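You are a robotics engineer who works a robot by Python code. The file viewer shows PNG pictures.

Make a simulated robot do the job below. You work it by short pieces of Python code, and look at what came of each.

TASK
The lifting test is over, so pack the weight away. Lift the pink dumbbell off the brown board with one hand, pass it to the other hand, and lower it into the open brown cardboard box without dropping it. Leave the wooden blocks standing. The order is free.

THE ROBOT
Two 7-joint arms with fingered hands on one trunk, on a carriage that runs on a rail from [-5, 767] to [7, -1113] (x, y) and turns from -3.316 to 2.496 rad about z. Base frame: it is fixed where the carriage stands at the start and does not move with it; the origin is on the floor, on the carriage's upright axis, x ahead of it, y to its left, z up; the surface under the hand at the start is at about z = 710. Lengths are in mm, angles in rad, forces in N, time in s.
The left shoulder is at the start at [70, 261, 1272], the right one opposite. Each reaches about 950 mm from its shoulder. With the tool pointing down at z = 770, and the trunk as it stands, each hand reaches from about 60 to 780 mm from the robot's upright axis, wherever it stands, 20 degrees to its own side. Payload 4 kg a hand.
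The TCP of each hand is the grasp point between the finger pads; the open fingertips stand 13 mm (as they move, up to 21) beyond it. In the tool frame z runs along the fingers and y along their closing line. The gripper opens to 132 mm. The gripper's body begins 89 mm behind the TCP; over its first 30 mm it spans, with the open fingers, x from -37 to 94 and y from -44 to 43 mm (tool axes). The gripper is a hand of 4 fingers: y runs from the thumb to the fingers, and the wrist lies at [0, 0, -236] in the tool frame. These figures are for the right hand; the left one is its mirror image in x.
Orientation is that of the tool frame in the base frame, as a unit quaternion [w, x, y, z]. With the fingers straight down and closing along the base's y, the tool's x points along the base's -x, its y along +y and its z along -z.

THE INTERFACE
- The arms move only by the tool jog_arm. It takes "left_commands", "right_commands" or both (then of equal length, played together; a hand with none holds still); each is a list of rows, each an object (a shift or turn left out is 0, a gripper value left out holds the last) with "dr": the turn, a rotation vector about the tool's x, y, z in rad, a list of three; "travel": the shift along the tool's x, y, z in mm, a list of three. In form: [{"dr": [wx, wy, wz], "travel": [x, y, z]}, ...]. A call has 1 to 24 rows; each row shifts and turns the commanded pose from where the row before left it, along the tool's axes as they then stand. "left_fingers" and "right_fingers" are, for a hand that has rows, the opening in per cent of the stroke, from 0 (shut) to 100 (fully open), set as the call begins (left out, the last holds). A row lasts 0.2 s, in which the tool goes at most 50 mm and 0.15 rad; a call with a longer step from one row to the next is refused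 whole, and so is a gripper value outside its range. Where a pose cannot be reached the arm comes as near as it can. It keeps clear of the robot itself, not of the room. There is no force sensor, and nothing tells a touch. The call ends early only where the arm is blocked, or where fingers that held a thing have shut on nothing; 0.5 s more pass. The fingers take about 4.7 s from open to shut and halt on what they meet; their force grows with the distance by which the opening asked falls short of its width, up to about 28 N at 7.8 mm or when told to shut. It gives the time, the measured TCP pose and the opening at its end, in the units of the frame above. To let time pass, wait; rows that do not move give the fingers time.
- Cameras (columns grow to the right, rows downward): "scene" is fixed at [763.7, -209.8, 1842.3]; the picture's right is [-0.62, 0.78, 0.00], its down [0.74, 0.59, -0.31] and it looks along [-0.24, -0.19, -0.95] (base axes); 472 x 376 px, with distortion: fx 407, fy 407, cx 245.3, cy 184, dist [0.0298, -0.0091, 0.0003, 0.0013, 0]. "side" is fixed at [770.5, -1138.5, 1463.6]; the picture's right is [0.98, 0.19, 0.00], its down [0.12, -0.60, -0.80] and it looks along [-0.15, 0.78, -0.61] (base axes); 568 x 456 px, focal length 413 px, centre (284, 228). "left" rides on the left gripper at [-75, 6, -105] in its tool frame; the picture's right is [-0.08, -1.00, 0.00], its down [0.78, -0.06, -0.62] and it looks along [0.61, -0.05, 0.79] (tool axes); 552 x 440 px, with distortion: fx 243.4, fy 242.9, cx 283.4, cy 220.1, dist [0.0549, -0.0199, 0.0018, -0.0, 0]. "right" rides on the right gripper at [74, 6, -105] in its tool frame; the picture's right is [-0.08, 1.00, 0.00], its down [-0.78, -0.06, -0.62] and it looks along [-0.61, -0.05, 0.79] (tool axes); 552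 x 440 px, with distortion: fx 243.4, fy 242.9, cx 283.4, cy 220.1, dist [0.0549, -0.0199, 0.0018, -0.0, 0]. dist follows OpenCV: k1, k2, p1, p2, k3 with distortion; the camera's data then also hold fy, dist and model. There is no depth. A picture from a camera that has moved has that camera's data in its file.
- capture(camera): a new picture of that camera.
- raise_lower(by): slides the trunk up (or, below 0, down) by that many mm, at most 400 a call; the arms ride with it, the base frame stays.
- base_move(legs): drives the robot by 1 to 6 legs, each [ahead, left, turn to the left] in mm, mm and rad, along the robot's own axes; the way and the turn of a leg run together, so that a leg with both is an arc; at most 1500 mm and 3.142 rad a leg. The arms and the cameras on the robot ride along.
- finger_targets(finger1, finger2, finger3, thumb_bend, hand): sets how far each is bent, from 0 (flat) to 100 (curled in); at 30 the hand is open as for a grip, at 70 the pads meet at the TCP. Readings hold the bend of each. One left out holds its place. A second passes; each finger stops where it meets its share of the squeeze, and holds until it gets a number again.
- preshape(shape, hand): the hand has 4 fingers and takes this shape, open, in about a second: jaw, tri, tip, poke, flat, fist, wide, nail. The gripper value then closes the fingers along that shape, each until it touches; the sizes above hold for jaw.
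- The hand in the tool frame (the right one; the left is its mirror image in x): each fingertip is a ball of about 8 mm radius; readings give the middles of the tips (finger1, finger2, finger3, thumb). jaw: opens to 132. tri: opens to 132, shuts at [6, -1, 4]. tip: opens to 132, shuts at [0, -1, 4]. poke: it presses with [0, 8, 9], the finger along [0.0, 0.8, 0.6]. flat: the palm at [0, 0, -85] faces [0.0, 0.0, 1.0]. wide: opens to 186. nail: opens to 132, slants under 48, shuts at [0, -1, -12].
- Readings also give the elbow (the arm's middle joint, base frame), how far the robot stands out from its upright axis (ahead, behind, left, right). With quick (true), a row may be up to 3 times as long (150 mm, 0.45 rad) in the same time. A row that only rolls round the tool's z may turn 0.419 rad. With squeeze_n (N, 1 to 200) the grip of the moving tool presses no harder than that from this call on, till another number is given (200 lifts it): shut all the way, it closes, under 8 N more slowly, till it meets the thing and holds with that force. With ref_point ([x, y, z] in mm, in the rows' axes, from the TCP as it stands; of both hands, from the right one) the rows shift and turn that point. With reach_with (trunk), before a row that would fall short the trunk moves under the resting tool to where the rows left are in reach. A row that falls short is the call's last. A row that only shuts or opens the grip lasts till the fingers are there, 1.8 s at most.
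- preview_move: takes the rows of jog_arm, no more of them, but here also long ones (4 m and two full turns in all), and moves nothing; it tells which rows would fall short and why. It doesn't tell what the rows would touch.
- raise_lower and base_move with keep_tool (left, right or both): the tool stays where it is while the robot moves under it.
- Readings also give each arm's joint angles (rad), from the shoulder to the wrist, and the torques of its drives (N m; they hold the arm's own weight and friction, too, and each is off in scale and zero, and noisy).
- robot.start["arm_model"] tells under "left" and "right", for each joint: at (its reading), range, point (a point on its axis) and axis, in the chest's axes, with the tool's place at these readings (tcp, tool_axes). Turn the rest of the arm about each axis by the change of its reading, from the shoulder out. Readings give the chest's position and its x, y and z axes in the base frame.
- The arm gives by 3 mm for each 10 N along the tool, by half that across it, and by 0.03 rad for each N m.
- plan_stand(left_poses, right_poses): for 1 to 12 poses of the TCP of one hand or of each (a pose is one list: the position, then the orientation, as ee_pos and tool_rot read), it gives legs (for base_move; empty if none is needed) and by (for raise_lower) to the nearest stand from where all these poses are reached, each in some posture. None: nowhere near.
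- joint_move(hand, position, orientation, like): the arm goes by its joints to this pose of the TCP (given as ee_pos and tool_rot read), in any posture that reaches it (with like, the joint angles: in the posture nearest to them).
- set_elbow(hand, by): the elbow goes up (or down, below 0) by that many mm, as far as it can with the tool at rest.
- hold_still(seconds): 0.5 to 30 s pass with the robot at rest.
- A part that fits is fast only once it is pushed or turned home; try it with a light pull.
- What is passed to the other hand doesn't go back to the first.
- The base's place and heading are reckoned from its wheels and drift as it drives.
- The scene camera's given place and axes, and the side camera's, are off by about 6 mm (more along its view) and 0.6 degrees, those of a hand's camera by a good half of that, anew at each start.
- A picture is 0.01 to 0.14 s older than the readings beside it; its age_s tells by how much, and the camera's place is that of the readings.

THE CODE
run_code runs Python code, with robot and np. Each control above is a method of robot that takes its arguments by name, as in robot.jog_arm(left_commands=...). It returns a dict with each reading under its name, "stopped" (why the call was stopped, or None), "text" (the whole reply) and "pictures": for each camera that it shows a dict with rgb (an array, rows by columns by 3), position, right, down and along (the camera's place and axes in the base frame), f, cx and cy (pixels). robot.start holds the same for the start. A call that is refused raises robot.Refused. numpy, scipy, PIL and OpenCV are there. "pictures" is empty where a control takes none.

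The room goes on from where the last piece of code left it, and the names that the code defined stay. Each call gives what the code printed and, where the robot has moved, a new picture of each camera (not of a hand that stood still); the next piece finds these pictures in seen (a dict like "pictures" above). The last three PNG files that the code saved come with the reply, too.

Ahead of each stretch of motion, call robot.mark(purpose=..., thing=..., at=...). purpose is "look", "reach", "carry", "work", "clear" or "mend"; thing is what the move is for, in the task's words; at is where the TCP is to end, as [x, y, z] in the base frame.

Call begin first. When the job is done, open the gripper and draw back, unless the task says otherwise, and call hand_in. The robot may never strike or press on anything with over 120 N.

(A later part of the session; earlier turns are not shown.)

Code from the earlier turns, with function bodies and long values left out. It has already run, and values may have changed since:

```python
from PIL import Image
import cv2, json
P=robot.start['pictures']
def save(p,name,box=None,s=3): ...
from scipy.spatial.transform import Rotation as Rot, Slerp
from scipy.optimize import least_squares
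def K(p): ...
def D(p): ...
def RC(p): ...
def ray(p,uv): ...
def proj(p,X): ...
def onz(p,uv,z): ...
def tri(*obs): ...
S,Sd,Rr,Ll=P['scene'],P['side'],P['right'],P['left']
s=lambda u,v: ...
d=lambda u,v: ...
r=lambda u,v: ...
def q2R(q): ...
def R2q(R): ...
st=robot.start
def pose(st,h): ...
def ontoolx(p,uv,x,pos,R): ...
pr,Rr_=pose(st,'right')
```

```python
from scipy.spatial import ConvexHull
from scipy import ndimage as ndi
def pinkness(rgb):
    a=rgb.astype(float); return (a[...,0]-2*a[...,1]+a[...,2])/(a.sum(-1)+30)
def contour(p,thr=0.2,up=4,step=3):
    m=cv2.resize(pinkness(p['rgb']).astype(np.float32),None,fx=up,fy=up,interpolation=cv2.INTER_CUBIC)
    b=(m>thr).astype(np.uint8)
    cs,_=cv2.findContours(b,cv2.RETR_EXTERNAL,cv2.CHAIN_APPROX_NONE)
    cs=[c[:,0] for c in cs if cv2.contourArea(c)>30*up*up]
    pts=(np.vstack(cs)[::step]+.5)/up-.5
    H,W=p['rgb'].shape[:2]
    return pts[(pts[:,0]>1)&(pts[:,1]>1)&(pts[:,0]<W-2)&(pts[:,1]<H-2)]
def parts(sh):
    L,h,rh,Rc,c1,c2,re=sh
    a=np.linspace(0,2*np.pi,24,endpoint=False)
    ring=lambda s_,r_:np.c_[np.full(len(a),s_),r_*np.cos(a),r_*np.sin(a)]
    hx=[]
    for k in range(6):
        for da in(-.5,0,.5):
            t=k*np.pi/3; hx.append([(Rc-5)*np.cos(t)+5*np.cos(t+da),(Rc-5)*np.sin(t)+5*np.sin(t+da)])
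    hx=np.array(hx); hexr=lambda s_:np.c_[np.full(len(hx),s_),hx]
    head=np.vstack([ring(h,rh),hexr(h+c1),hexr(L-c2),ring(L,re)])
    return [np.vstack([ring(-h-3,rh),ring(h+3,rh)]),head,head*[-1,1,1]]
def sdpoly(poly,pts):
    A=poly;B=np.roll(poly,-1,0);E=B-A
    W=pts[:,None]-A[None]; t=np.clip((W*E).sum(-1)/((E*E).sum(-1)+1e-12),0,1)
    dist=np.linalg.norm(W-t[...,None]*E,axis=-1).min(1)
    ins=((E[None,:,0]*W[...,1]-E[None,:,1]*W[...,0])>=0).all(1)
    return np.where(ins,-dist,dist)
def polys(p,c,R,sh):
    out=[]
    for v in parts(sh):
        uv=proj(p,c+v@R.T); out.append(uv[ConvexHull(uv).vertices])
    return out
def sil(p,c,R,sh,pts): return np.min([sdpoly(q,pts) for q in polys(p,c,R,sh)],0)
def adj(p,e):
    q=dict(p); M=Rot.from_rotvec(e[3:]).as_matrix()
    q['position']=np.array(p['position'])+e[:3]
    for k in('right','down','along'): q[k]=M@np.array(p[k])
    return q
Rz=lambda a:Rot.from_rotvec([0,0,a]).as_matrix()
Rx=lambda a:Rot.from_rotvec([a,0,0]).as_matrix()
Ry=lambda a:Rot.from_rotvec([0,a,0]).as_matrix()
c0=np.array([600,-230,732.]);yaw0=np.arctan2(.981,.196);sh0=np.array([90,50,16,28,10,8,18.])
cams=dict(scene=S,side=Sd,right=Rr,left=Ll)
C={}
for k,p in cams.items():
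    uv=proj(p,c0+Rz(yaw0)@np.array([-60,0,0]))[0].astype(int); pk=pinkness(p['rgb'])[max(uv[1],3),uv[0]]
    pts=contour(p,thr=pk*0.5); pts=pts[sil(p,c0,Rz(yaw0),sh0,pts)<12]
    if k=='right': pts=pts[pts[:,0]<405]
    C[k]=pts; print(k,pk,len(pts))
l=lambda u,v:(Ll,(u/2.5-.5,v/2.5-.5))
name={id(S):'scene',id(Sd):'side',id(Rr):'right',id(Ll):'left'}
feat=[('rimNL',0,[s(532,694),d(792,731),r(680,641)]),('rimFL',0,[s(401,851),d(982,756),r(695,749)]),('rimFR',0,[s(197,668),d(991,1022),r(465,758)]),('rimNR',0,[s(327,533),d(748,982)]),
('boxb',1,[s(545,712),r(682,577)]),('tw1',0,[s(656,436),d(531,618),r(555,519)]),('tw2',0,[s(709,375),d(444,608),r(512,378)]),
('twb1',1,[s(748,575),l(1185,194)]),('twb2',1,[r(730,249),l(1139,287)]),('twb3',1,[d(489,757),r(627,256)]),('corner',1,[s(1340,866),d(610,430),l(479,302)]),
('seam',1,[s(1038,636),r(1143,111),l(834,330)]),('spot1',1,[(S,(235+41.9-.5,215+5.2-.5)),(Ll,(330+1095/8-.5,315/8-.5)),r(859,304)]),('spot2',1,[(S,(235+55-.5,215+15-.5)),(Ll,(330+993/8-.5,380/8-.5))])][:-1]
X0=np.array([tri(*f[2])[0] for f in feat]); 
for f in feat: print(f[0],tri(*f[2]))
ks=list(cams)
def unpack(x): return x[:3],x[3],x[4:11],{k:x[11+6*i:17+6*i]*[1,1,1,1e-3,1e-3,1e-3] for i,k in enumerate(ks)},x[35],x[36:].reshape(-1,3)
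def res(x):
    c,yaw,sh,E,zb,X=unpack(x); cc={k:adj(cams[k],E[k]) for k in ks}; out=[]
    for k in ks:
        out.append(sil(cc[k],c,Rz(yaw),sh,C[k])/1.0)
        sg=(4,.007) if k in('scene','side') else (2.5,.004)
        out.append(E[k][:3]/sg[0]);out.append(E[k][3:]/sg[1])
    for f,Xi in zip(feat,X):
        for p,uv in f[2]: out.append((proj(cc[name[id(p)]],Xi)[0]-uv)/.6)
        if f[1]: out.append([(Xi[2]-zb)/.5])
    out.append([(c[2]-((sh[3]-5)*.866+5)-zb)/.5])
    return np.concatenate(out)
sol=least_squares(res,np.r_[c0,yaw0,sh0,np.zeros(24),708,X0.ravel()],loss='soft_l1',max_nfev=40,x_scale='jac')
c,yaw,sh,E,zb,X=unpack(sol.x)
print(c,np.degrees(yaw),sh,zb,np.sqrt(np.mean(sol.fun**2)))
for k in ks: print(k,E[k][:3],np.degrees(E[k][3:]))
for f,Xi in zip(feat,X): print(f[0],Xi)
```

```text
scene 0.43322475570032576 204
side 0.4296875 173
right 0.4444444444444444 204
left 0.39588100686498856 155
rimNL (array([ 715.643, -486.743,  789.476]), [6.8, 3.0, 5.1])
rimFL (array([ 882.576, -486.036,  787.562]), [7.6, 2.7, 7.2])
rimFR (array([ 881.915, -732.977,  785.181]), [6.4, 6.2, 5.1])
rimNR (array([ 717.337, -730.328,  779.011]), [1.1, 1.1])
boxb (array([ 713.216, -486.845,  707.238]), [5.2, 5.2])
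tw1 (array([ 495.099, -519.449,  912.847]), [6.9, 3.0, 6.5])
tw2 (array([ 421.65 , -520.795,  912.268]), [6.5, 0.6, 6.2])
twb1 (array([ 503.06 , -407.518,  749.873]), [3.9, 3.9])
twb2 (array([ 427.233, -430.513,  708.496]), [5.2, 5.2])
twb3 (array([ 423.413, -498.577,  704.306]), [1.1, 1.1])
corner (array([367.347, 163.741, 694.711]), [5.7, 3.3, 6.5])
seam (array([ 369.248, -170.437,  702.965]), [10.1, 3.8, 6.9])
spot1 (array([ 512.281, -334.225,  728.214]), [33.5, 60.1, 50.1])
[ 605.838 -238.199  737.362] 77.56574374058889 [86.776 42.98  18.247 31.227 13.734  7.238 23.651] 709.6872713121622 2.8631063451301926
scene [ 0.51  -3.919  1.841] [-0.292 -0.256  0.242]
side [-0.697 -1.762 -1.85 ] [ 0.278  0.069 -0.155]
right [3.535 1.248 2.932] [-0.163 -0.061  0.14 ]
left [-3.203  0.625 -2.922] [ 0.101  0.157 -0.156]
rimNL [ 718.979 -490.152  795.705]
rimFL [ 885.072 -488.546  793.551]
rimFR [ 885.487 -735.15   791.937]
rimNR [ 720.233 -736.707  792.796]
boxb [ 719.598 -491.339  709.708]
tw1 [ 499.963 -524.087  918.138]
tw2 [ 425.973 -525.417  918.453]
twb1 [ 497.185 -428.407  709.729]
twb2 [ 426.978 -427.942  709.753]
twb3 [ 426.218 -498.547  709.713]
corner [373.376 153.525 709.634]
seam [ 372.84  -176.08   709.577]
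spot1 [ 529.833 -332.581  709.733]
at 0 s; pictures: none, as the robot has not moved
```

```python
feat=[f for f in feat if f[0] not in('spot1','twb1')]
X0=np.array([tri(*f[2])[0] for f in feat])
def pinkness(rgb):
    a=rgb.astype(float); lin=(a[...,0]-2*a[...,1]+a[...,2])
    mx=ndi.maximum_filter(ndi.gaussian_filter(lin,.6),5)
    return lin/np.maximum(mx,70)
for k,p in cams.items():
    pts=contour(p,thr=0.55); pts=pts[abs(sil(adj(p,E[k]),c,Rz(yaw),sh,pts))<4]
    if k=='right': pts=pts[pts[:,0]<405]
    C[k]=pts
sol=least_squares(res,np.r_[sol.x[:36],X0.ravel()],loss='soft_l1',max_nfev=60,x_scale='jac')
c,yaw,sh,E,zb,X=unpack(sol.x)
print(c,np.degrees(yaw),sh,zb,np.sqrt(np.mean(sol.fun**2)))
for k in ks: print(k,E[k][:3],np.degrees(E[k][3:]))
for f,Xi in zip(feat,X): print(f[0],Xi)
def overlay(p,c,R,sh,name=None,s=8,m=12,extra=None):
    ps=polys(p,c,R,sh); allp=np.vstack(ps); H,W=p['rgb'].shape[:2]
    x0,y0=np.maximum(allp.min(0)-m,0).astype(int); x1,y1=np.minimum(allp.max(0)+m,[W,H]).astype(int)
    im=cv2.resize(p['rgb'][y0:y1,x0:x1],None,fx=s,fy=s,interpolation=cv2.INTER_CUBIC).copy()
    for q in ps: cv2.polylines(im,[((q-[x0,y0]+.5)*s).astype(np.int32)],True,(0,255,0),1)
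    if name: Image.fromarray(im).save(name)
    return im
for k,n in zip(('scene','side','right'),'abc'): overlay(adj(cams[k],E[k]),c,Rz(yaw),sh,n+'.png')
```

```text
[ 604.476 -238.689  737.722] 77.45887293163017 [86.276 44.531 16.733 29.982 11.865  7.602 22.668] 710.8258278646047 0.32919483392994364
scene [ 1.212 -3.766  1.758] [-0.307 -0.156  0.2  ]
side [-0.585 -1.621 -1.299] [ 0.224  0.213 -0.203]
right [2.48  1.594 2.793] [-0.116 -0.026  0.193]
left [-3.277  0.317 -3.374] [ 0.079  0.237 -0.152]
rimNL [ 717.834 -489.758  795.215]
rimFL [ 884.092 -488.583  792.735]
rimFR [ 884.669 -734.91   790.672]
rimNR [ 718.934 -736.824  792.534]
boxb [ 717.681 -490.573  710.816]
tw1 [ 498.674 -523.427  918.08 ]
tw2 [ 424.803 -524.742  918.433]
twb2 [ 425.787 -427.363  710.869]
twb3 [ 424.719 -497.884  710.772]
corner [372.822 152.712 710.763]
seam [ 371.393 -175.68   710.67 ]
at 0 s; pictures: a.png, b.png, c.png
```

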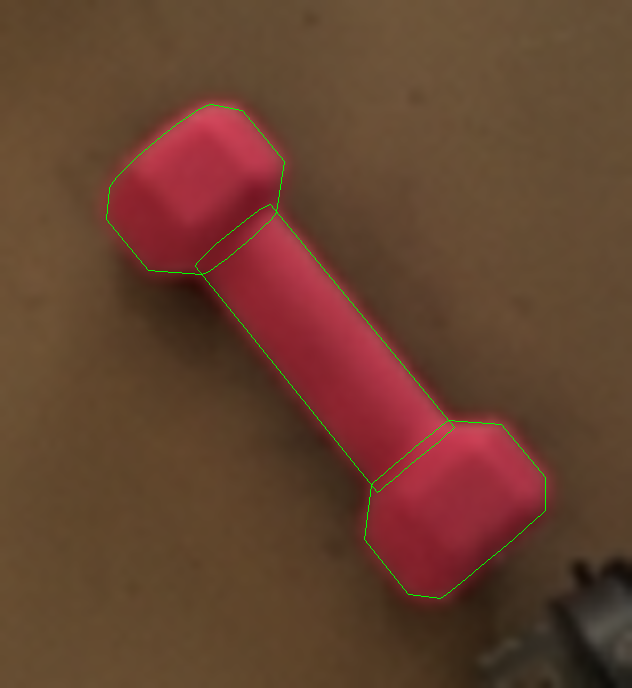

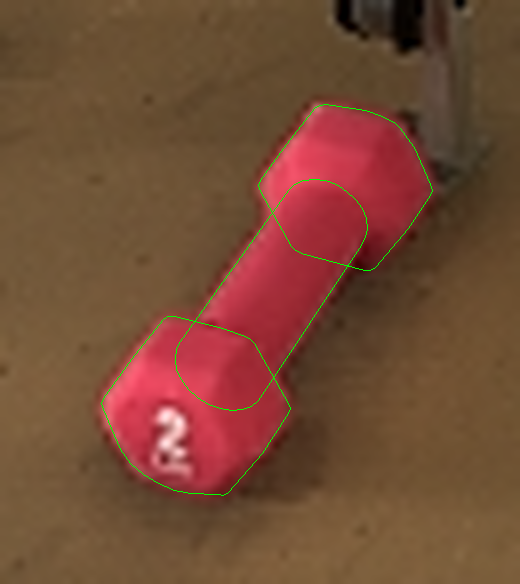

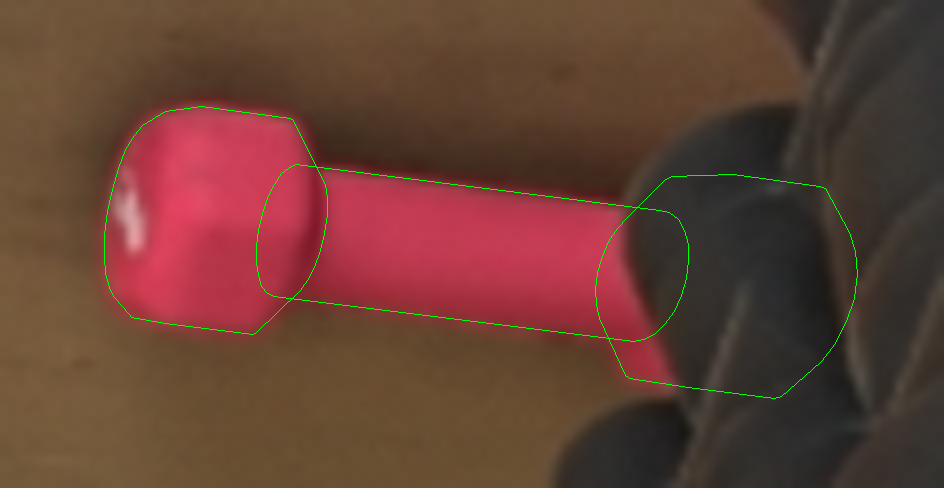

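```python
DB_c,DB_yaw,DB_sh,ZB=c.copy(),yaw,sh.copy(),zb; EC={k:E[k].copy() for k in ks}
AM=robot.start['arm_model']
def fk(h,q,ch=(np.zeros(3),np.eye(3))):
    m=AM[h];R=np.eye(3);t=np.zeros(3);pts=[]
    for i in range(7):
        p=np.array(m['point'][i]);pts.append(R@p+t)
        a=np.array(m['axis'][i]);a=a/np.linalg.norm(a)
        Ri=Rot.from_rotvec(a*(q[i]-m['at'][i])).as_matrix()
        t=t+R@(p-Ri@p);R=R@Ri
    return ch[0]+ch[1]@(R@np.array(m['tcp'])+t),ch[1]@R@np.array(m['tool_axes']).T,ch[0]+np.array(pts)@ch[1].T
def ik(h,p,R,q0,ch,w=0.5):
    rg=np.array(AM[h]['range'])
    def f(q):
        pp,RR,_=fk(h,q,ch); return np.r_[pp-p,200*Rot.from_matrix(RR@R.T).as_rotvec(),w*(q-q0)]
    s_=least_squares(f,np.clip(q0,rg[:,0]+.051,rg[:,1]-.051),bounds=(rg[:,0]+.05,rg[:,1]-.05),max_nfev=30)
    return s_.x,np.linalg.norm(s_.fun[:6])
def tool(psi,tilt=0):
    # y_tool (thumb->fingers) heads along psi; tilt>0 leans the wrist to the fingers' side
    y=np.array([np.cos(psi),np.sin(psi),0]);z=np.array([0,0,-1.]);R=np.c_[np.cross(y,z),y,z]
    return R@Rx(tilt)
rad=np.radians
ax=np.array([np.cos(DB_yaw),np.sin(DB_yaw),0])
Rpick=tool(DB_yaw-np.pi/2); ppick=DB_c+14*ax+[0,0,2]
Rplace=tool(np.pi,rad(10)); pplace=np.array([805,-627,741.])
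print(Rplace)
print(robot.plan_stand(left_poses=[list(map(float,ppick))+R2q(Rpick)],right_poses=[list(map(float,pplace))+R2q(Rplace)]))
print(robot.plan_stand(left_poses=[list(map(float,ppick))+R2q(Rpick)]))
def row(p0,R0,p1,R1): return dict(travel=[float(v) for v in R0.T@(p1-p0)],dr=[float(v) for v in Rot.from_matrix(R0.T@R1).as_rotvec()])
pl,Rl=pose(st,'left');pr,Rr_=pose(st,'right')
for phi in (90,75):
    H=np.array([480,0,1080.])
    RL=tool(np.pi/2,rad(phi/2));RR=tool(-np.pi/2,rad(phi/2));Rm=tool(np.pi,rad(20))
    pL=H+[-14,0,0];pR=H+[14,0,0];pm=np.array([450,-300,1120.])
    out=robot.preview_move(left_commands=[row(pl,Rl,pL,RL),row(pL,RL,pL,RL),row(pL,RL,pL,RL)],right_commands=[row(pr,Rr_,pm,Rm),row(pm,Rm,pR-120*RR[:,2],RR),row(pR-120*RR[:,2],RR,pR,RR)])
    print(out)
```

```text
[[-0.    -0.985  0.174]
 [-1.     0.    -0.   ]
 [ 0.    -0.174 -0.985]]
{'stopped': None, 'text': 'legs: [[2.7, -444.0, 0.0], [0.0, 0.0, 0.262]]\nby: -300.0', 'legs': [[2.7, -444.0, 0.0], [0.0, 0.0, 0.262]], 'by': -300.0, 'pictures': {}}
{'stopped': None, 'text': 'legs: [[0.4, -70.4, 0.0], [0.0, 0.0, -0.524]]\nby: -100.0', 'legs': [[0.4, -70.4, 0.0], [0.0, 0.0, -0.524]], 'by': -100.0, 'pictures': {}}
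{'stopped': None, 'text': 'every row is in reach\nleft fingertips at the last pose, as now bent (base frame): [[489.0, 48.0, 1023.0], [466.0, 48.0, 1023.0], [443.0, 48.0, 1023.0], [466.0, -57.0, 1130.0]]\nright fingertips at the last pose, as now bent (base frame): [[517.0, -48.0, 1024.0], [494.0, -48.0, 1024.0], [471.0, -48.0, 1024.0], [493.0, 57.0, 1129.0]]', 'every row is in reach': '', 'left fingertips at the last pose, as now bent (base frame)': [[489.0, 48.0, 1023.0], [466.0, 48.0, 1023.0], [443.0, 48.0, 1023.0], [466.0, -57.0, 1130.0]], 'right fingertips at the last pose, as now bent (base frame)': [[517.0, -48.0, 1024.0], [494.0, -48.0, 1024.0], [471.0, -48.0, 1024.0], [493.0, 57.0, 1129.0]], 'pictures': {}}
{'stopped': None, 'text': 'every row is in reach\nleft fingertips at the last pose, as now bent (base frame): [[489.0, 55.0, 1030.0], [466.0, 55.0, 1030.0], [443.0, 55.0, 1030.0], [466.0, -63.0, 1122.0]]\nright fingertips at the last pose, as now bent (base frame): [[516.0, -55.0, 1030.0], [493.0, -55.0, 1030.0], [470.0, -55.0, 1030.0], [493.0, 63.0, 1122.0]]', 'every row is in reach': '', 'left fingertips at the last pose, as now bent (base frame)': [[489.0, 55.0, 1030.0], [466.0, 55.0, 1030.0], [443.0, 55.0, 1030.0], [466.0, -63.0, 1122.0]], 'right fingertips at the last pose, as now bent (base frame)': [[516.0, -55.0, 1030.0], [493.0, -55.0, 1030.0], [470.0, -55.0, 1030.0], [493.0, 63.0, 1122.0]], 'pictures': {}}
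at 0 s; pictures: scene, side
```

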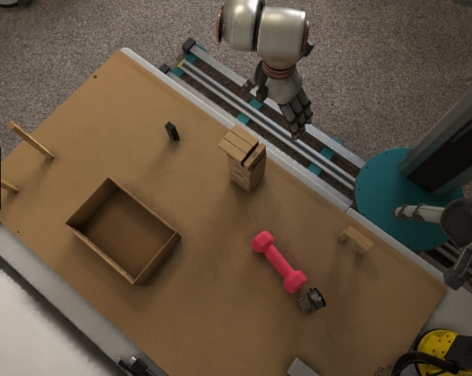

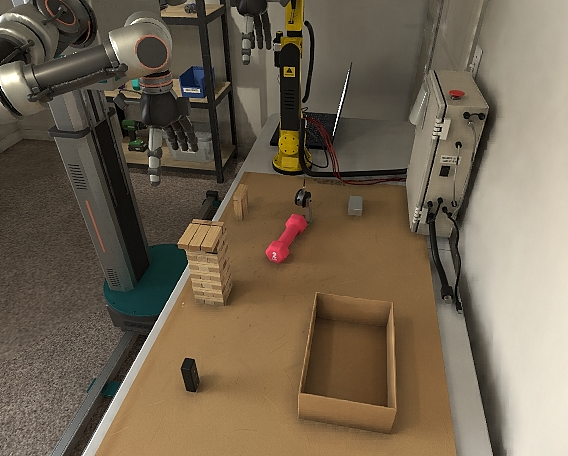

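```python
print('mcp',ontoolx(*l(120,1060),-35,pl,Rl),ontoolx(*l(105,517),-34,pl,Rl),ontoolx(*l(195,388),-33,pl,Rl))
M=np.array([28,-86.]);J=np.array([M,[59,-45],[71.5,-12],[74,5]]);LL=np.linalg.norm(np.diff(J,axis=0),axis=1);A0=np.arctan2(*np.diff(J,axis=0).T)
def chain(A): return np.vstack([M,M+np.cumsum(np.c_[LL*np.sin(A),LL*np.cos(A)],0)])
so=least_squares(lambda k:np.r_[chain(A0-np.cumsum(k))[-1]-[8,5],chain(A0-.5*np.cumsum(k))[-1][1]-13,5*(k[2]-.8*k[1])],[.4,.4,.3]);KK=so.x
print(LL,np.degrees(A0),np.degrees(KK),so.fun)
fing=lambda t:chain(A0-t*np.cumsum(KK))
def samples(ch,x,sg,extra=0):
    P_=[];rr=[11.5,10.5,9,8]
    for i in range(3):
        for u in np.linspace(0,1,14): 
            q=ch[i]*(1-u)+ch[i+1]*u;P_.append([x,sg*q[0],q[1],rr[i]*(1-u)+rr[i+1]*u+extra])
    return np.array(P_)
def t_for(w): 
    ts=np.linspace(0,1,200);return ts[np.argmin([abs(fing(t)[-1][0]-8-w/2) for t in ts])]
def t_on(dz):
    for t in np.linspace(0,1,400):
        S_=samples(fing(t),0,1)
        if (np.hypot(S_[:,1],S_[:,2]-dz)-S_[:,3]).min()<16.7: return t
def hand(t): ch=fing(t);return dict(f=np.vstack([samples(ch,x,1) for x in(-23,0,23)]),t=samples(ch,0,-1,1),p=np.array([[x,y,-92,10] for x in np.linspace(-30,30,7) for y in np.linspace(-36,36,9)]))
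def place(hd,p,R): return {k:np.c_[p+v[:,:3]@R.T,v[:,3]] for k,v in hd.items()}
def gaps(a,b): return {i+j:round(float((np.linalg.norm(a[i][:,None,:3]-b[j][None,:,:3],axis=-1)-a[i][:,None,3]-b[j][None,:,3]).min()),1) for i in a for j in b}
for dz in(3,0,-8,-15):
    t=t_on(dz);print('dz',dz,fing(t).round(0).tolist())
    for phi in(90,80,72,65):
        RL=tool(np.pi/2,rad(phi/2));RR=tool(-np.pi/2,rad(phi/2))
        A=place(hand(t),np.array([-14.5,0,0])-dz*RL[:,2],RL);B=place(hand(t),np.array([14.5,0,0])-dz*RR[:,2],RR);B2=place(hand(t_for(62)),np.array([14.5,0,0])-dz*RR[:,2],RR)
        g=gaps(A,B);g2=gaps(A,B2);print(phi,{k:g[k] for k in('ff','tt','ft','pp')},{k:g2[k] for k in('ff','tt','ft','pt')})
```

```text
mcp [-35.     31.33  -95.326] [-34.     65.173 -50.539] [-33.     77.427 -17.393]
[51.4   35.288 17.183] [37.093 20.746  8.366] [25.817 21.691 17.36 ] [-0.167  0.4   -1.182  0.001]
dz 3 [[28.0, -86.0], [44.0, -37.0], [35.0, -3.0], [24.0, 10.0]]
90 {'ff': 7.9, 'tt': 5.9, 'ft': 13.2, 'pp': 63.4} {'ff': 19.6, 'tt': 5.9, 'ft': 14.4, 'pt': 25.2}
80 {'ff': 11.5, 'tt': 5.7, 'ft': 9.0, 'pp': 47.0} {'ff': 23.7, 'tt': 5.6, 'ft': 8.1, 'pt': 18.4}
72 {'ff': 14.2, 'tt': 5.4, 'ft': 5.9, 'pp': 33.4} {'ff': 26.9, 'tt': 5.4, 'ft': 2.8, 'pt': 14.3}
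65 {'ff': 16.5, 'tt': 5.2, 'ft': 3.3, 'pp': 21.4} {'ff': 29.6, 'tt': 5.2, 'ft': -1.5, 'pt': 10.9}
dz 0 [[28.0, -86.0], [43.0, -37.0], [34.0, -3.0], [23.0, 10.0]]
90 {'ff': 2.8, 'tt': 5.9, 'ft': 10.3, 'pp': 59.2} {'ff': 15.5, 'tt': 5.8, 'ft': 10.4, 'pt': 21.9}
80 {'ff': 6.5, 'tt': 5.6, 'ft': 6.3, 'pp': 43.1} {'ff': 19.7, 'tt': 5.6, 'ft': 5.1, 'pt': 15.9}
72 {'ff': 9.5, 'tt': 5.4, 'ft': 3.3, 'pp': 29.9} {'ff': 23.1, 'tt': 5.3, 'ft': 0.2, 'pt': 12.4}
65 {'ff': 12.0, 'tt': 5.2, 'ft': 0.9, 'pp': 18.2} {'ff': 26.0, 'tt': 5.2, 'ft': -4.0, 'pt': 9.0}
dz -8 [[28.0, -86.0], [42.0, -36.0], [30.0, -3.0], [18.0, 9.0]]
90 {'ff': -9.8, 'tt': 5.6, 'ft': 2.2, 'pp': 47.9} {'ff': 7.0, 'tt': 5.6, 'ft': -0.5, 'pt': 14.0}
80 {'ff': -7.7, 'tt': 5.4, 'ft': -1.3, 'pp': 32.8} {'ff': 10.2, 'tt': 5.4, 'ft': -5.2, 'pt': 9.5}
72 {'ff': -5.1, 'tt': 5.2, 'ft': -3.7, 'pp': 20.5} {'ff': 13.2, 'tt': 5.1, 'ft': -8.0, 'pt': 6.9}
65 {'ff': -2.5, 'tt': 5.0, 'ft': -5.4, 'pp': 9.6} {'ff': 16.0, 'tt': 4.9, 'ft': -10.5, 'pt': 4.2}
dz -15 [[28.0, -86.0], [40.0, -36.0], [26.0, -4.0], [12.0, 7.0]]
90 {'ff': -10.8, 'tt': 5.4, 'ft': -4.8, 'pp': 38.0} {'ff': 6.0, 'tt': 5.3, 'ft': -9.5, 'pt': 7.0}
80 {'ff': -10.5, 'tt': 5.3, 'ft': -7.5, 'pp': 23.8} {'ff': 6.8, 'tt': 5.1, 'ft': -12.6, 'pt': 3.6}
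72 {'ff': -10.4, 'tt': 5.0, 'ft': -9.1, 'pp': 12.3} {'ff': 8.1, 'tt': 4.9, 'ft': -13.6, 'pt': 1.9}
65 {'ff': -10.2, 'tt': 4.8, 'ft': -10.1, 'pp': 2.0} {'ff': 9.7, 'tt': 4.7, 'ft': -13.9, 'pt': -0.2}
at 0 s; pictures: none, as the robot has not moved
```

```python
def interp(p0,R0,p1,R1,n):
    rv=Rot.from_matrix(R0.T@R1).as_rotvec()
    return [(p0+(p1-p0)*u,R0@Rot.from_rotvec(rv*u).as_matrix()) for u in np.linspace(0,1,n+1)[1:]]
TW=(np.array([420,-530,710]),np.array([505,-420,922]))
def tw_d(pts): return np.linalg.norm(np.maximum(np.maximum(TW[0]-pts,pts-TW[1]),0),axis=1).min()
def armpts(h,q,ch):
    p,R,J_=fk(h,q,ch);k=[J_[1],J_[3],J_[5],p]
    return np.vstack([np.linspace(k[i],k[i+1],10) for i in range(3)])
def sim(h,q,ch,ways):
    q=np.array(q);rg=np.array(AM[h]['range'])
    for nm,p1,R1 in ways:
        p0,R0,_=fk(h,q,ch);me=0;mm=9;md=999
        for p,R in interp(p0,R0,p1,R1,8):
            q,e=ik(h,p,R,q,ch);me=max(me,e);mm=min(mm,np.minimum(q-rg[:,0],rg[:,1]-q).min());md=min(md,tw_d(armpts(h,q,ch)))
        print(h,nm,'err %.1f margin %.2f tower %.0f'%(me,mm,md),q.round(2),fk(h,q,ch)[2][3].round())
    return q
ch=(np.array([2,-444,1173.]),Rz(.28))
for psi,tl,H in((rad(60),30,[560,-280,1020]),(rad(30),15,[590,-280,1000]),(rad(90),41,[560,-280,1020])):
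    H=np.array(H,float);RL=tool(psi,rad(tl));RR=tool(psi+np.pi,rad(82-tl));print('psi',np.degrees(psi))
    sim('left',st['left_joint angles'],ch,[('pre',ppick+[0,0,110],Rpick),('pick',ppick,Rpick),('lift',ppick+[0,0,150],Rpick),('H',H+14.5*RL[:,0],RL),('back',H-140*RL[:,2],RL)])
    sim('right',st['right_joint angles'],ch,[('mid',np.array([520,-600,1090.]),tool((psi+np.pi*1.5)/2,rad(20))),('pre',H-120*RR[:,2],RR),('H',H-14.5*RL[:,0],RR),('over',pplace+[0,0,170],Rplace),('place',pplace,Rplace)])
```

```text
psi 59.99999999999999
left pre err 0.0 margin 0.17 tower 137 [ 1.47  0.19 -1.65  0.99 -1.6   1.43 -2.84] [ 341.  -32. 1132.]
left pick err 0.0 margin 0.09 tower 220 [ 1.31  0.13 -1.7   0.83 -1.66  1.28 -2.91] [ 338.  -57. 1073.]
left lift err 0.0 margin 0.11 tower 220 [ 1.52  0.2  -1.63  1.02 -1.57  1.49 -2.83] [ 341.  -29. 1154.]
left H err 0.0 margin 0.30 tower 181 [ 1.54  0.29 -1.45  1.05 -1.12  1.67 -1.57] [ 327.    1. 1167.]
left back err 0.0 margin 0.05 tower 197 [ 1.75  0.14 -1.47  0.53 -1.06  1.96 -1.81] [ 344.  -53. 1244.]
right mid err 0.0 margin 0.05 tower 175 [ 1.69  0.99 -1.21  2.11 -1.64  1.96  1.6 ] [ 441. -896. 1211.]
right pre err 0.0 margin 0.12 tower 170 [ 1.5   0.82 -1.18  2.19 -1.93  1.13  0.66] [ 476. -843. 1166.]
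right H err 0.0 margin 0.35 tower 169 [ 1.39  0.64 -1.28  1.93 -2.11  1.    0.59] [ 497. -778. 1124.]
right over err 0.0 margin 0.54 tower 150 [ 1.43  0.73 -1.34  0.96 -1.82  1.47  0.49] [ 488. -812. 1138.]
right place err 0.0 margin 0.57 tower 231 [ 1.19  0.63 -1.35  0.75 -1.84  1.18  0.42] [ 482. -781. 1060.]
psi 29.999999999999996
left pre err 0.0 margin 0.17 tower 137 [ 1.47  0.19 -1.65  0.99 -1.6   1.43 -2.84] [ 341.  -32. 1132.]
left pick err 0.0 margin 0.09 tower 220 [ 1.31  0.13 -1.7   0.83 -1.66  1.28 -2.91] [ 338.  -57. 1073.]
left lift err 0.0 margin 0.11 tower 220 [ 1.52  0.2  -1.63  1.02 -1.57  1.49 -2.83] [ 341.  -29. 1154.]
left H err 0.0 margin 0.23 tower 188 [ 1.62  0.1  -1.54  0.83 -1.33  1.77 -2.14] [ 354.  -64. 1194.]
left back err 0.1 margin 0.05 tower 198 [ 1.92 -0.2  -2.45  0.2  -0.43  1.96 -2.52] [ 358. -168. 1272.]
right mid err 0.0 margin 0.05 tower 175 [ 1.82  0.94 -1.38  2.07 -1.6   1.96  1.87] [ 445. -883. 1238.]
right pre err 0.0 margin 0.10 tower 137 [ 1.8   0.39 -1.68  2.41 -2.59  1.67  1.8 ] [ 507. -688. 1250.]
right H err 0.0 margin 0.13 tower 143 [ 1.72  0.41 -1.79  2.09 -2.73  1.35  1.7 ] [ 512. -695. 1218.]
right over err 0.0 margin 0.28 tower 132 [ 1.63  0.73 -1.78  0.95 -1.52  1.3   0.5 ] [ 490. -811. 1183.]
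right place err 0.0 margin 0.71 tower 239 [ 1.34  0.63 -1.78  0.75 -1.52  1.04  0.43] [ 493. -776. 1094.]
psi 90.0
left pre err 0.0 margin 0.17 tower 137 [ 1.47  0.19 -1.65  0.99 -1.6   1.43 -2.84] [ 341.  -32. 1132.]
left pick err 0.0 margin 0.09 tower 220 [ 1.31  0.13 -1.7   0.83 -1.66  1.28 -2.91] [ 338.  -57. 1073.]
left lift err 0.0 margin 0.11 tower 220 [ 1.52  0.2  -1.63  1.02 -1.57  1.49 -2.83] [ 341.  -29. 1154.]
left H err 0.0 margin 0.34 tower 175 [ 1.44  0.5  -1.38  1.36 -1.09  1.29 -1.07] [ 281.   66. 1134.]
left back err 0.0 margin 0.45 tower 193 [ 1.59  0.55 -1.33  1.16 -0.98  1.56 -1.18] [ 270.   82. 1188.]
right mid err 0.0 margin 0.05 tower 175 [ 1.53  1.01 -1.01  2.14 -1.66  1.96  1.31] [ 436. -905. 1181.]
right pre err 0.0 margin 0.14 tower 175 [ 1.33  0.65 -0.91  1.7  -1.49  1.41 -0.31] [ 493. -789. 1116.]
right H err 0.0 margin 0.62 tower 183 [ 1.23  0.5  -1.02  1.57 -1.65  1.26 -0.35] [ 497. -733. 1074.]
right over err 0.0 margin 0.46 tower 155 [ 1.33  0.71 -1.11  0.97 -1.97  1.55  0.47] [ 486. -808. 1114.]
right place err 0.0 margin 0.49 tower 225 [ 1.11  0.62 -1.13  0.77 -2.01  1.25  0.39] [ 476. -779. 1042.]
at 0 s; pictures: none, as the robot has not moved
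```

```python
print('bench foot',onz(*l(1200,780),0))
Rpick=tool(DB_yaw+np.pi/2,rad(5)); ppick=DB_c-14.5*ax-2.5*Rpick[:,2]
def show(o,hs=('left','right')):
    print('stopped',o['stopped'],'t',o.get('time_s'),'base',o.get('robot x, y, heading'),'chest',o.get('chest position'))
    for h in hs:
        print(h,*[f"{k}={o.get(h+'_'+k)}" for k in('ee_pos','tool_rot','grip_width','bend','fingertips','joint angles','joint torques','elbow')],sep='\n  ')
fl=lambda v:[float(x) for x in v]
robot.mark(purpose='reach',thing='pink dumbbell',at=fl(ppick))
o=robot.base_move(legs=[[2.7,-444,0],[0,0,0.28]]);show(o)
if not o['stopped']:
    o=robot.raise_lower(by=-90);show(o)
```

```text
bench foot [-1371.108 -1989.691     0.   ]
stopped None t 3.8 base [1.1, -452.5, 0.288] chest [3.1, -455.5, 1271.3]
left
  ee_pos=[477.5, -365.4, 1183.2]
  tool_rot=[0.001, -0.144, 0.99, 0.0]
  grip_width=131.5
  bend=[30.0, 30.0, 30.0, 30.0]
  fingertips=[[-23.1, 73.8, 4.9], [0.1, 74.1, 4.5], [22.9, 74.5, 4.6], [0.2, -75.9, 3.3]]
  joint angles=[1.822, 0.124, -1.497, 1.41, -1.339, 1.71, -0.258]
  joint torques=[20.23, 2.75, 7.06, -3.21, 0.71, 0.0, -0.04]
  elbow=[335.2, -65.5, 1365.1]
right
  ee_pos=[510.2, -763.1, 1063.5]
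  tool_rot=[0.0, -0.144, 0.99, 0.0]
  grip_width=131.8
  bend=[30.0, 30.0, 30.0, 30.0]
  fingertips=[[23.2, 73.5, 5.3], [-0.1, 73.5, 5.0], [-22.9, 74.0, 4.4], [-0.2, -74.7, 3.5]]
  joint angles=[0.611, 1.41, -0.436, 2.007, -1.614, 1.789, 2.082]
  joint torques=[8.25, 14.35, 8.2, 0.1, 0.95, -0.25, -0.34]
  elbow=[310.7, -1017.9, 1231.7]
stopped None t 5.5 base [1.1, -452.4, 0.288] chest [1.7, -453.6, 1179.9]
left
  ee_pos=[477.2, -362.8, 1094.7]
  tool_rot=[0.001, -0.144, 0.99, 0.0]
  grip_width=131.5
  bend=[30.0, 30.0, 30.0, 30.0]
  fingertips=[[-23.1, 73.8, 4.9], [0.1, 74.1, 4.5], [22.9, 74.5, 4.6], [0.2, -75.9, 3.3]]
  joint angles=[1.824, 0.124, -1.496, 1.408, -1.339, 1.712, -0.26]
  joint torques=[19.76, 2.91, 7.11, -2.35, 0.68, -0.26, -0.01]
  elbow=[334.3, -68.0, 1275.3]
right
  ee_pos=[509.8, -762.6, 974.2]
  tool_rot=[0.0, -0.144, 0.99, 0.0]
  grip_width=131.8
  bend=[30.0, 30.0, 30.0, 30.0]
  fingertips=[[23.2, 73.5, 5.3], [-0.1, 73.5, 5.0], [-22.9, 74.0, 4.4], [-0.2, -74.7, 3.5]]
  joint angles=[0.614, 1.412, -0.438, 2.007, -1.613, 1.791, 2.082]
  joint torques=[8.04, 13.37, 7.75, -0.31, 0.76, -0.25, -0.37]
  elbow=[309.7, -1017.2, 1138.5]
at 6 s; pictures: scene, right, left, side
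```

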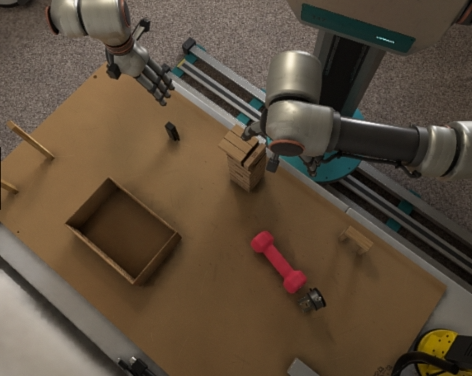

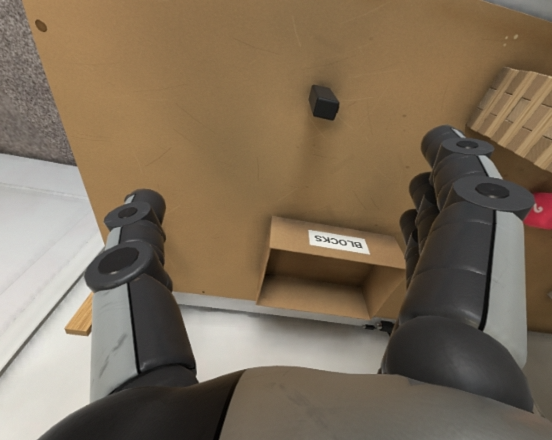

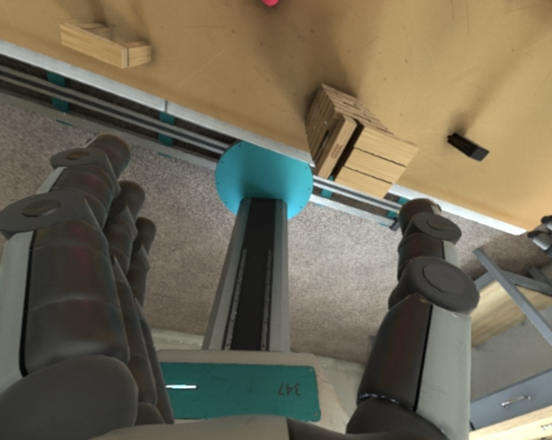

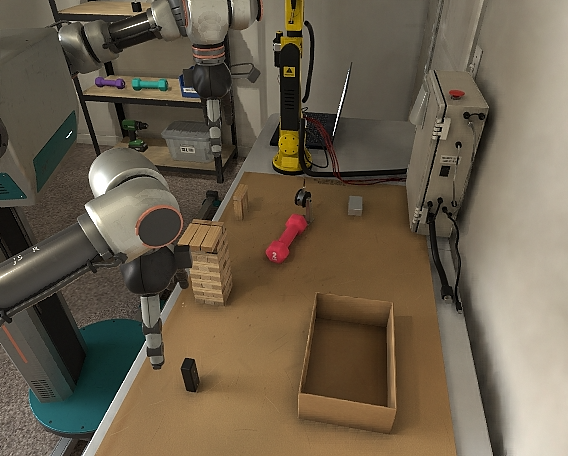

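```python
P1=dict(seen);o1=o
from math import comb
def path(p0,R0,p1,R1,n,via=(),rot=(0,1),ease=.6,Rmid=None):
    cp=[np.array(p0,float)]+[np.array(v,float) for v in via]+[np.array(p1,float)];m=len(cp)-1
    sl=Slerp([0,1],Rot.from_matrix([R0,R1])) if Rmid is None else Slerp(np.linspace(0,1,len(Rmid)+2),Rot.from_matrix([R0,*Rmid,R1]))
    out=[]
    for t in np.linspace(0,1,n+1):
        u=(1-ease)*t+ease*(.5-.5*np.cos(np.pi*t))
        out.append((sum(comb(m,i)*u**i*(1-u)**(m-i)*cp[i] for i in range(m+1)),sl(np.clip((u-rot[0])/(rot[1]-rot[0]),0,1)).as_matrix()))
    return out
def rows(pa):
    rs=[row(*pa[i],*pa[i+1]) for i in range(len(pa)-1)]
    print('max step %.1f mm %.3f rad'%(max(np.linalg.norm(x['travel']) for x in rs),max(np.linalg.norm(x['dr']) for x in rs)))
    return rs
pl,Rl=pose(o,'left');pre=ppick-70*Rpick[:,2]
pa=path(pl,Rl,pre,Rpick,14,via=[pre-200*Rpick[:,2]],rot=(0,.85));rs=rows(pa)
pv=robot.preview_move(left_commands=rs);print(pv['text'])
if 'every row is in reach' in pv['text']:
    o=robot.jog_arm(left_commands=rs,left_fingers=50);show(o)
```

```text
max step 31.5 mm 0.120 rad
every row is in reach
left fingertips at the last pose, as now bent (base frame): [[529.0, -214.0, 797.0], [524.0, -236.0, 797.0], [519.0, -259.0, 797.0], [670.0, -269.0, 811.0]]
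stopped None t 8.8 base [1.1, -452.3, 0.288] chest [2.1, -453.5, 1179.9]
left
  ee_pos=[594.4, -253.6, 807.9]
  tool_rot=[0.027, -0.624, 0.78, -0.033]
  grip_width=65.9
  bend=[50.0, 50.0, 50.0, 49.0]
  fingertips=[[-23.5, 40.0, 5.1], [0.0, 39.5, 4.6], [24.0, 39.6, 4.8], [1.1, -42.4, 3.7]]
  joint angles=[1.419, 0.209, -1.714, 1.101, -1.662, 1.271, 0.408]
  joint torques=[22.46, 0.1, 6.65, 0.04, 0.68, -0.34, -0.04]
  elbow=[332.4, -34.6, 1120.1]
right
  ee_pos=[510.0, -762.3, 973.7]
  tool_rot=[0.0, -0.144, 0.99, 0.0]
  grip_width=131.8
  bend=[30.0, 30.0, 30.0, 30.0]
  fingertips=[[23.2, 73.5, 5.3], [-0.1, 73.5, 5.0], [-22.9, 74.0, 4.4], [-0.2, -74.7, 3.5]]
  joint angles=[0.614, 1.412, -0.438, 2.007, -1.613, 1.791, 2.082]
  joint torques=[7.64, 14.69, 7.89, -0.13, 0.86, -0.2, -0.32]
  elbow=[307.2, -1016.3, 1138.0]
at 9 s; pictures: scene, left, side
```

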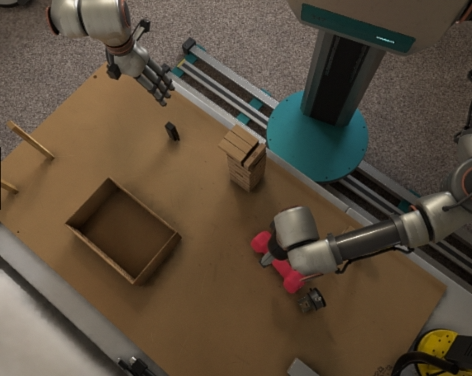

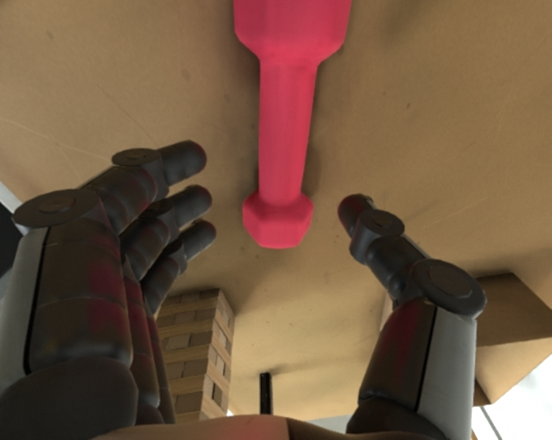

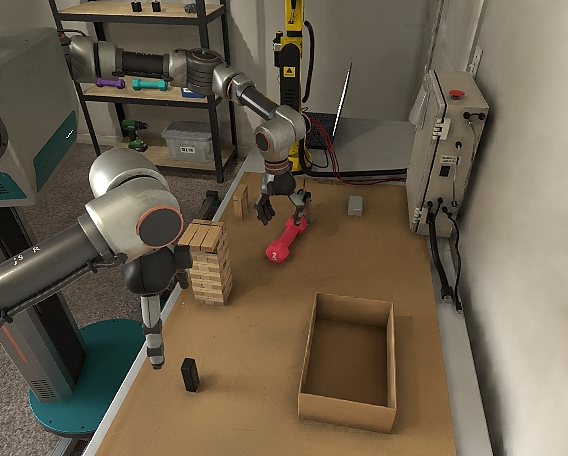

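```python
P2=dict(seen);o2=o
def ballring(p,cn,r_,n=40):
    v=cn-p['position'];dd=np.linalg.norm(v);v=v/dd;a=np.cross(v,[.3,.5,.8]);a/=np.linalg.norm(a);b=np.cross(v,a);t=np.linspace(0,2*np.pi,n,endpoint=False)
    return proj(p,cn-v*r_**2/dd+r_*np.sqrt(1-(r_/dd)**2)*(np.outer(np.cos(t),a)+np.outer(np.sin(t),b)))
def tips(o,h):
    p,R=pose(o,h);return p+np.array(o[h+'_fingertips'])@R.T
def draw(p,name,curves,box=None,s=3,gamma=.7):
    H,W=p['rgb'].shape[:2];x0,y0,x1,y1=box or(0,0,W,H)
    im=cv2.resize((255*(p['rgb'][y0:y1,x0:x1]/255.)**gamma).astype(np.uint8),None,fx=s,fy=s,interpolation=cv2.INTER_CUBIC).copy()
    for q in curves: cv2.polylines(im,[((q-[x0,y0]+.5)*s).astype(np.int32)],True,(0,255,0),1)
    Image.fromarray(im).save(name)
p=P2['left']
draw(p,'a.png',[ballring(p,t,8) for t in tips(o,'left')]+polys(p,DB_c,Rz(DB_yaw),DB_sh),box=(0,0,500,340),s=3)
draw(Ll,'b.png',[ballring(Ll,t,8) for t in tips(st,'left')],box=(0,100,500,340),s=3)
p=adj(P2['side'],EC['side']);draw(p,'c.png',[ballring(p,t,8) for t in tips(o,'left')],box=(235,160,335,270),s=10)
```

```text
at 9 s; pictures: a.png, b.png, c.png
```

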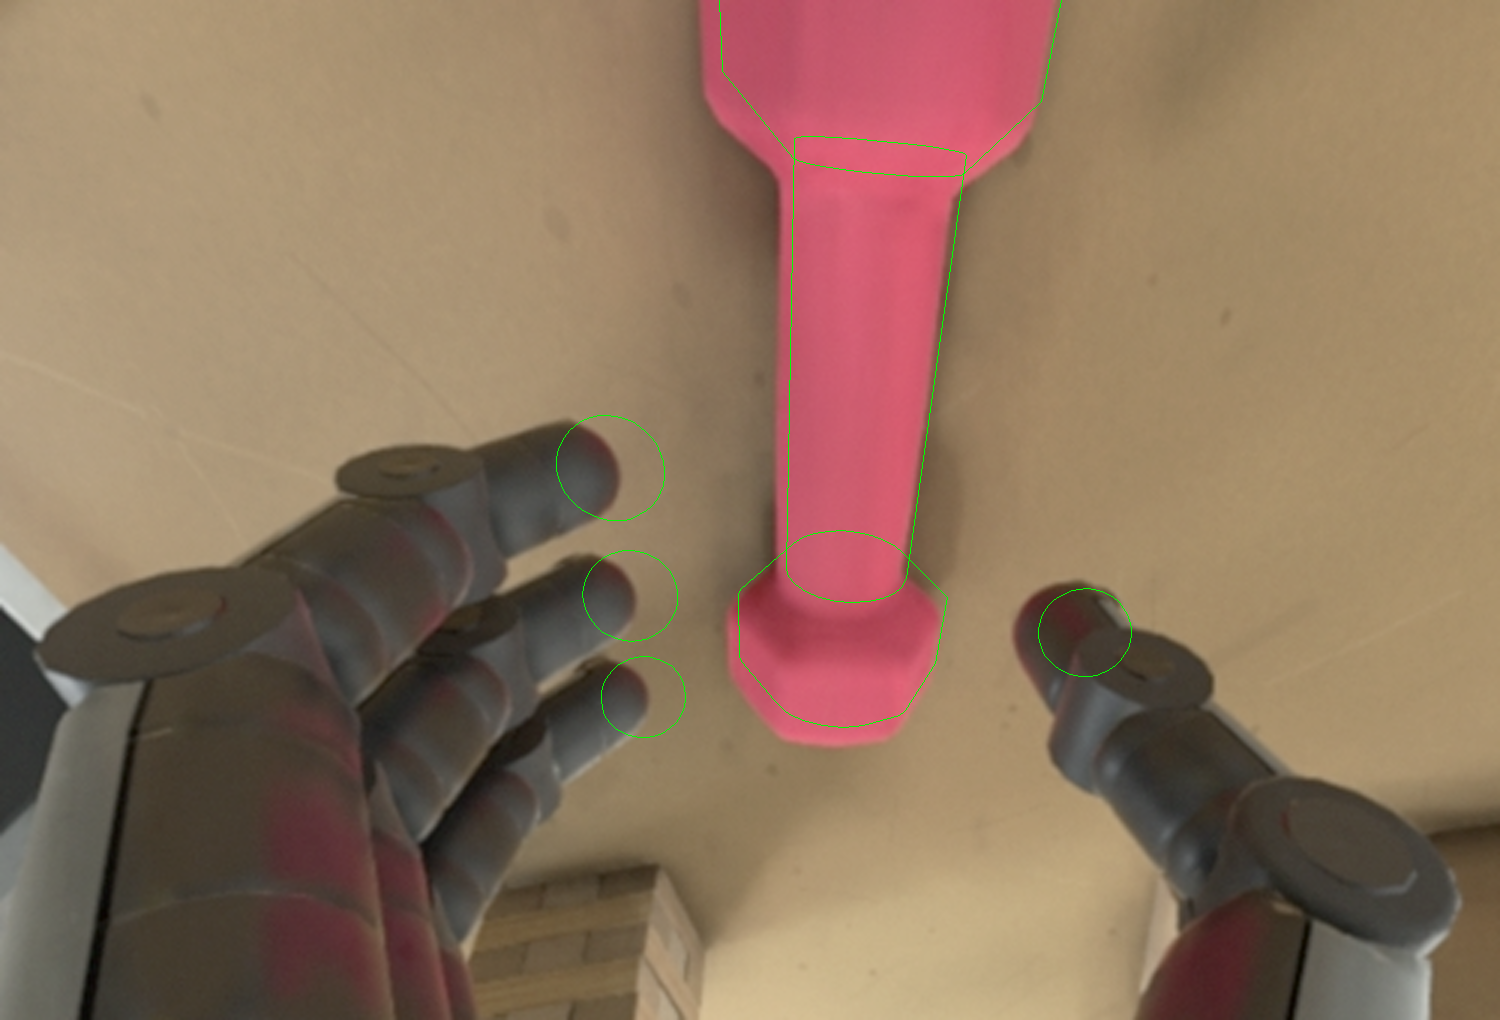

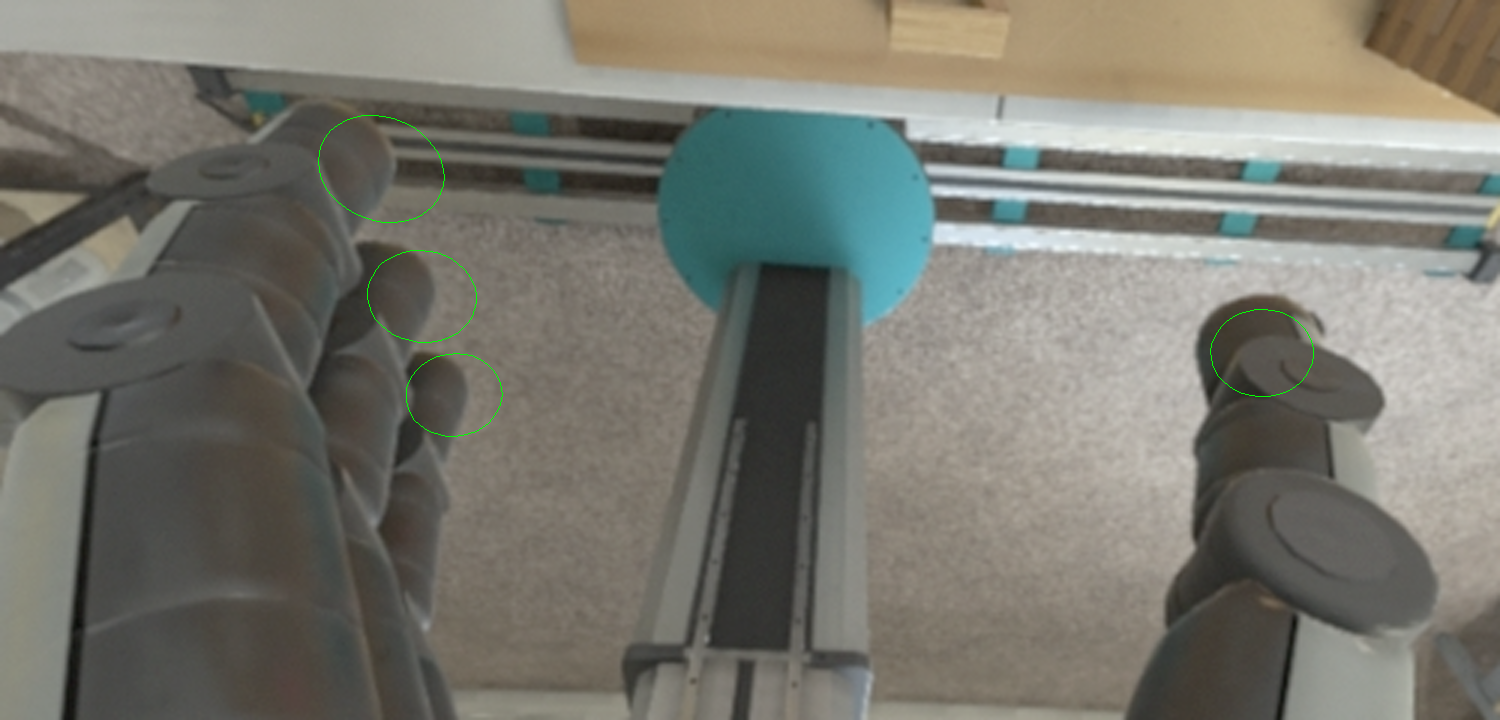

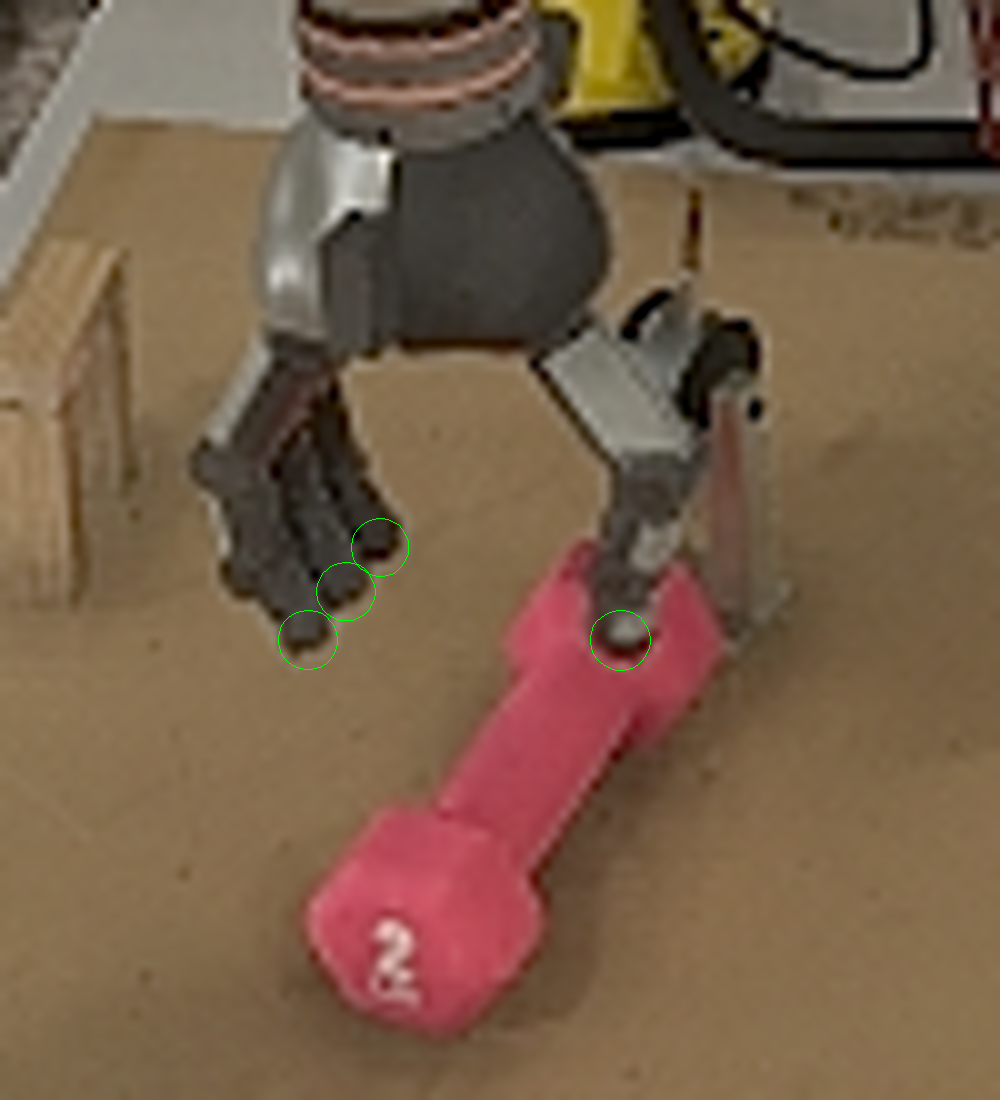

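```python
draw(P1['right'],'a.png',[ballring(P1['right'],t,8) for t in tips(o1,'right')],s=2.5)
draw(P1['left'],'b.png',[],s=2.5)
draw(P2['left'],'c.png',[],s=2.5)
```

```text
at 9 s; pictures: a.png, b.png, c.png
```

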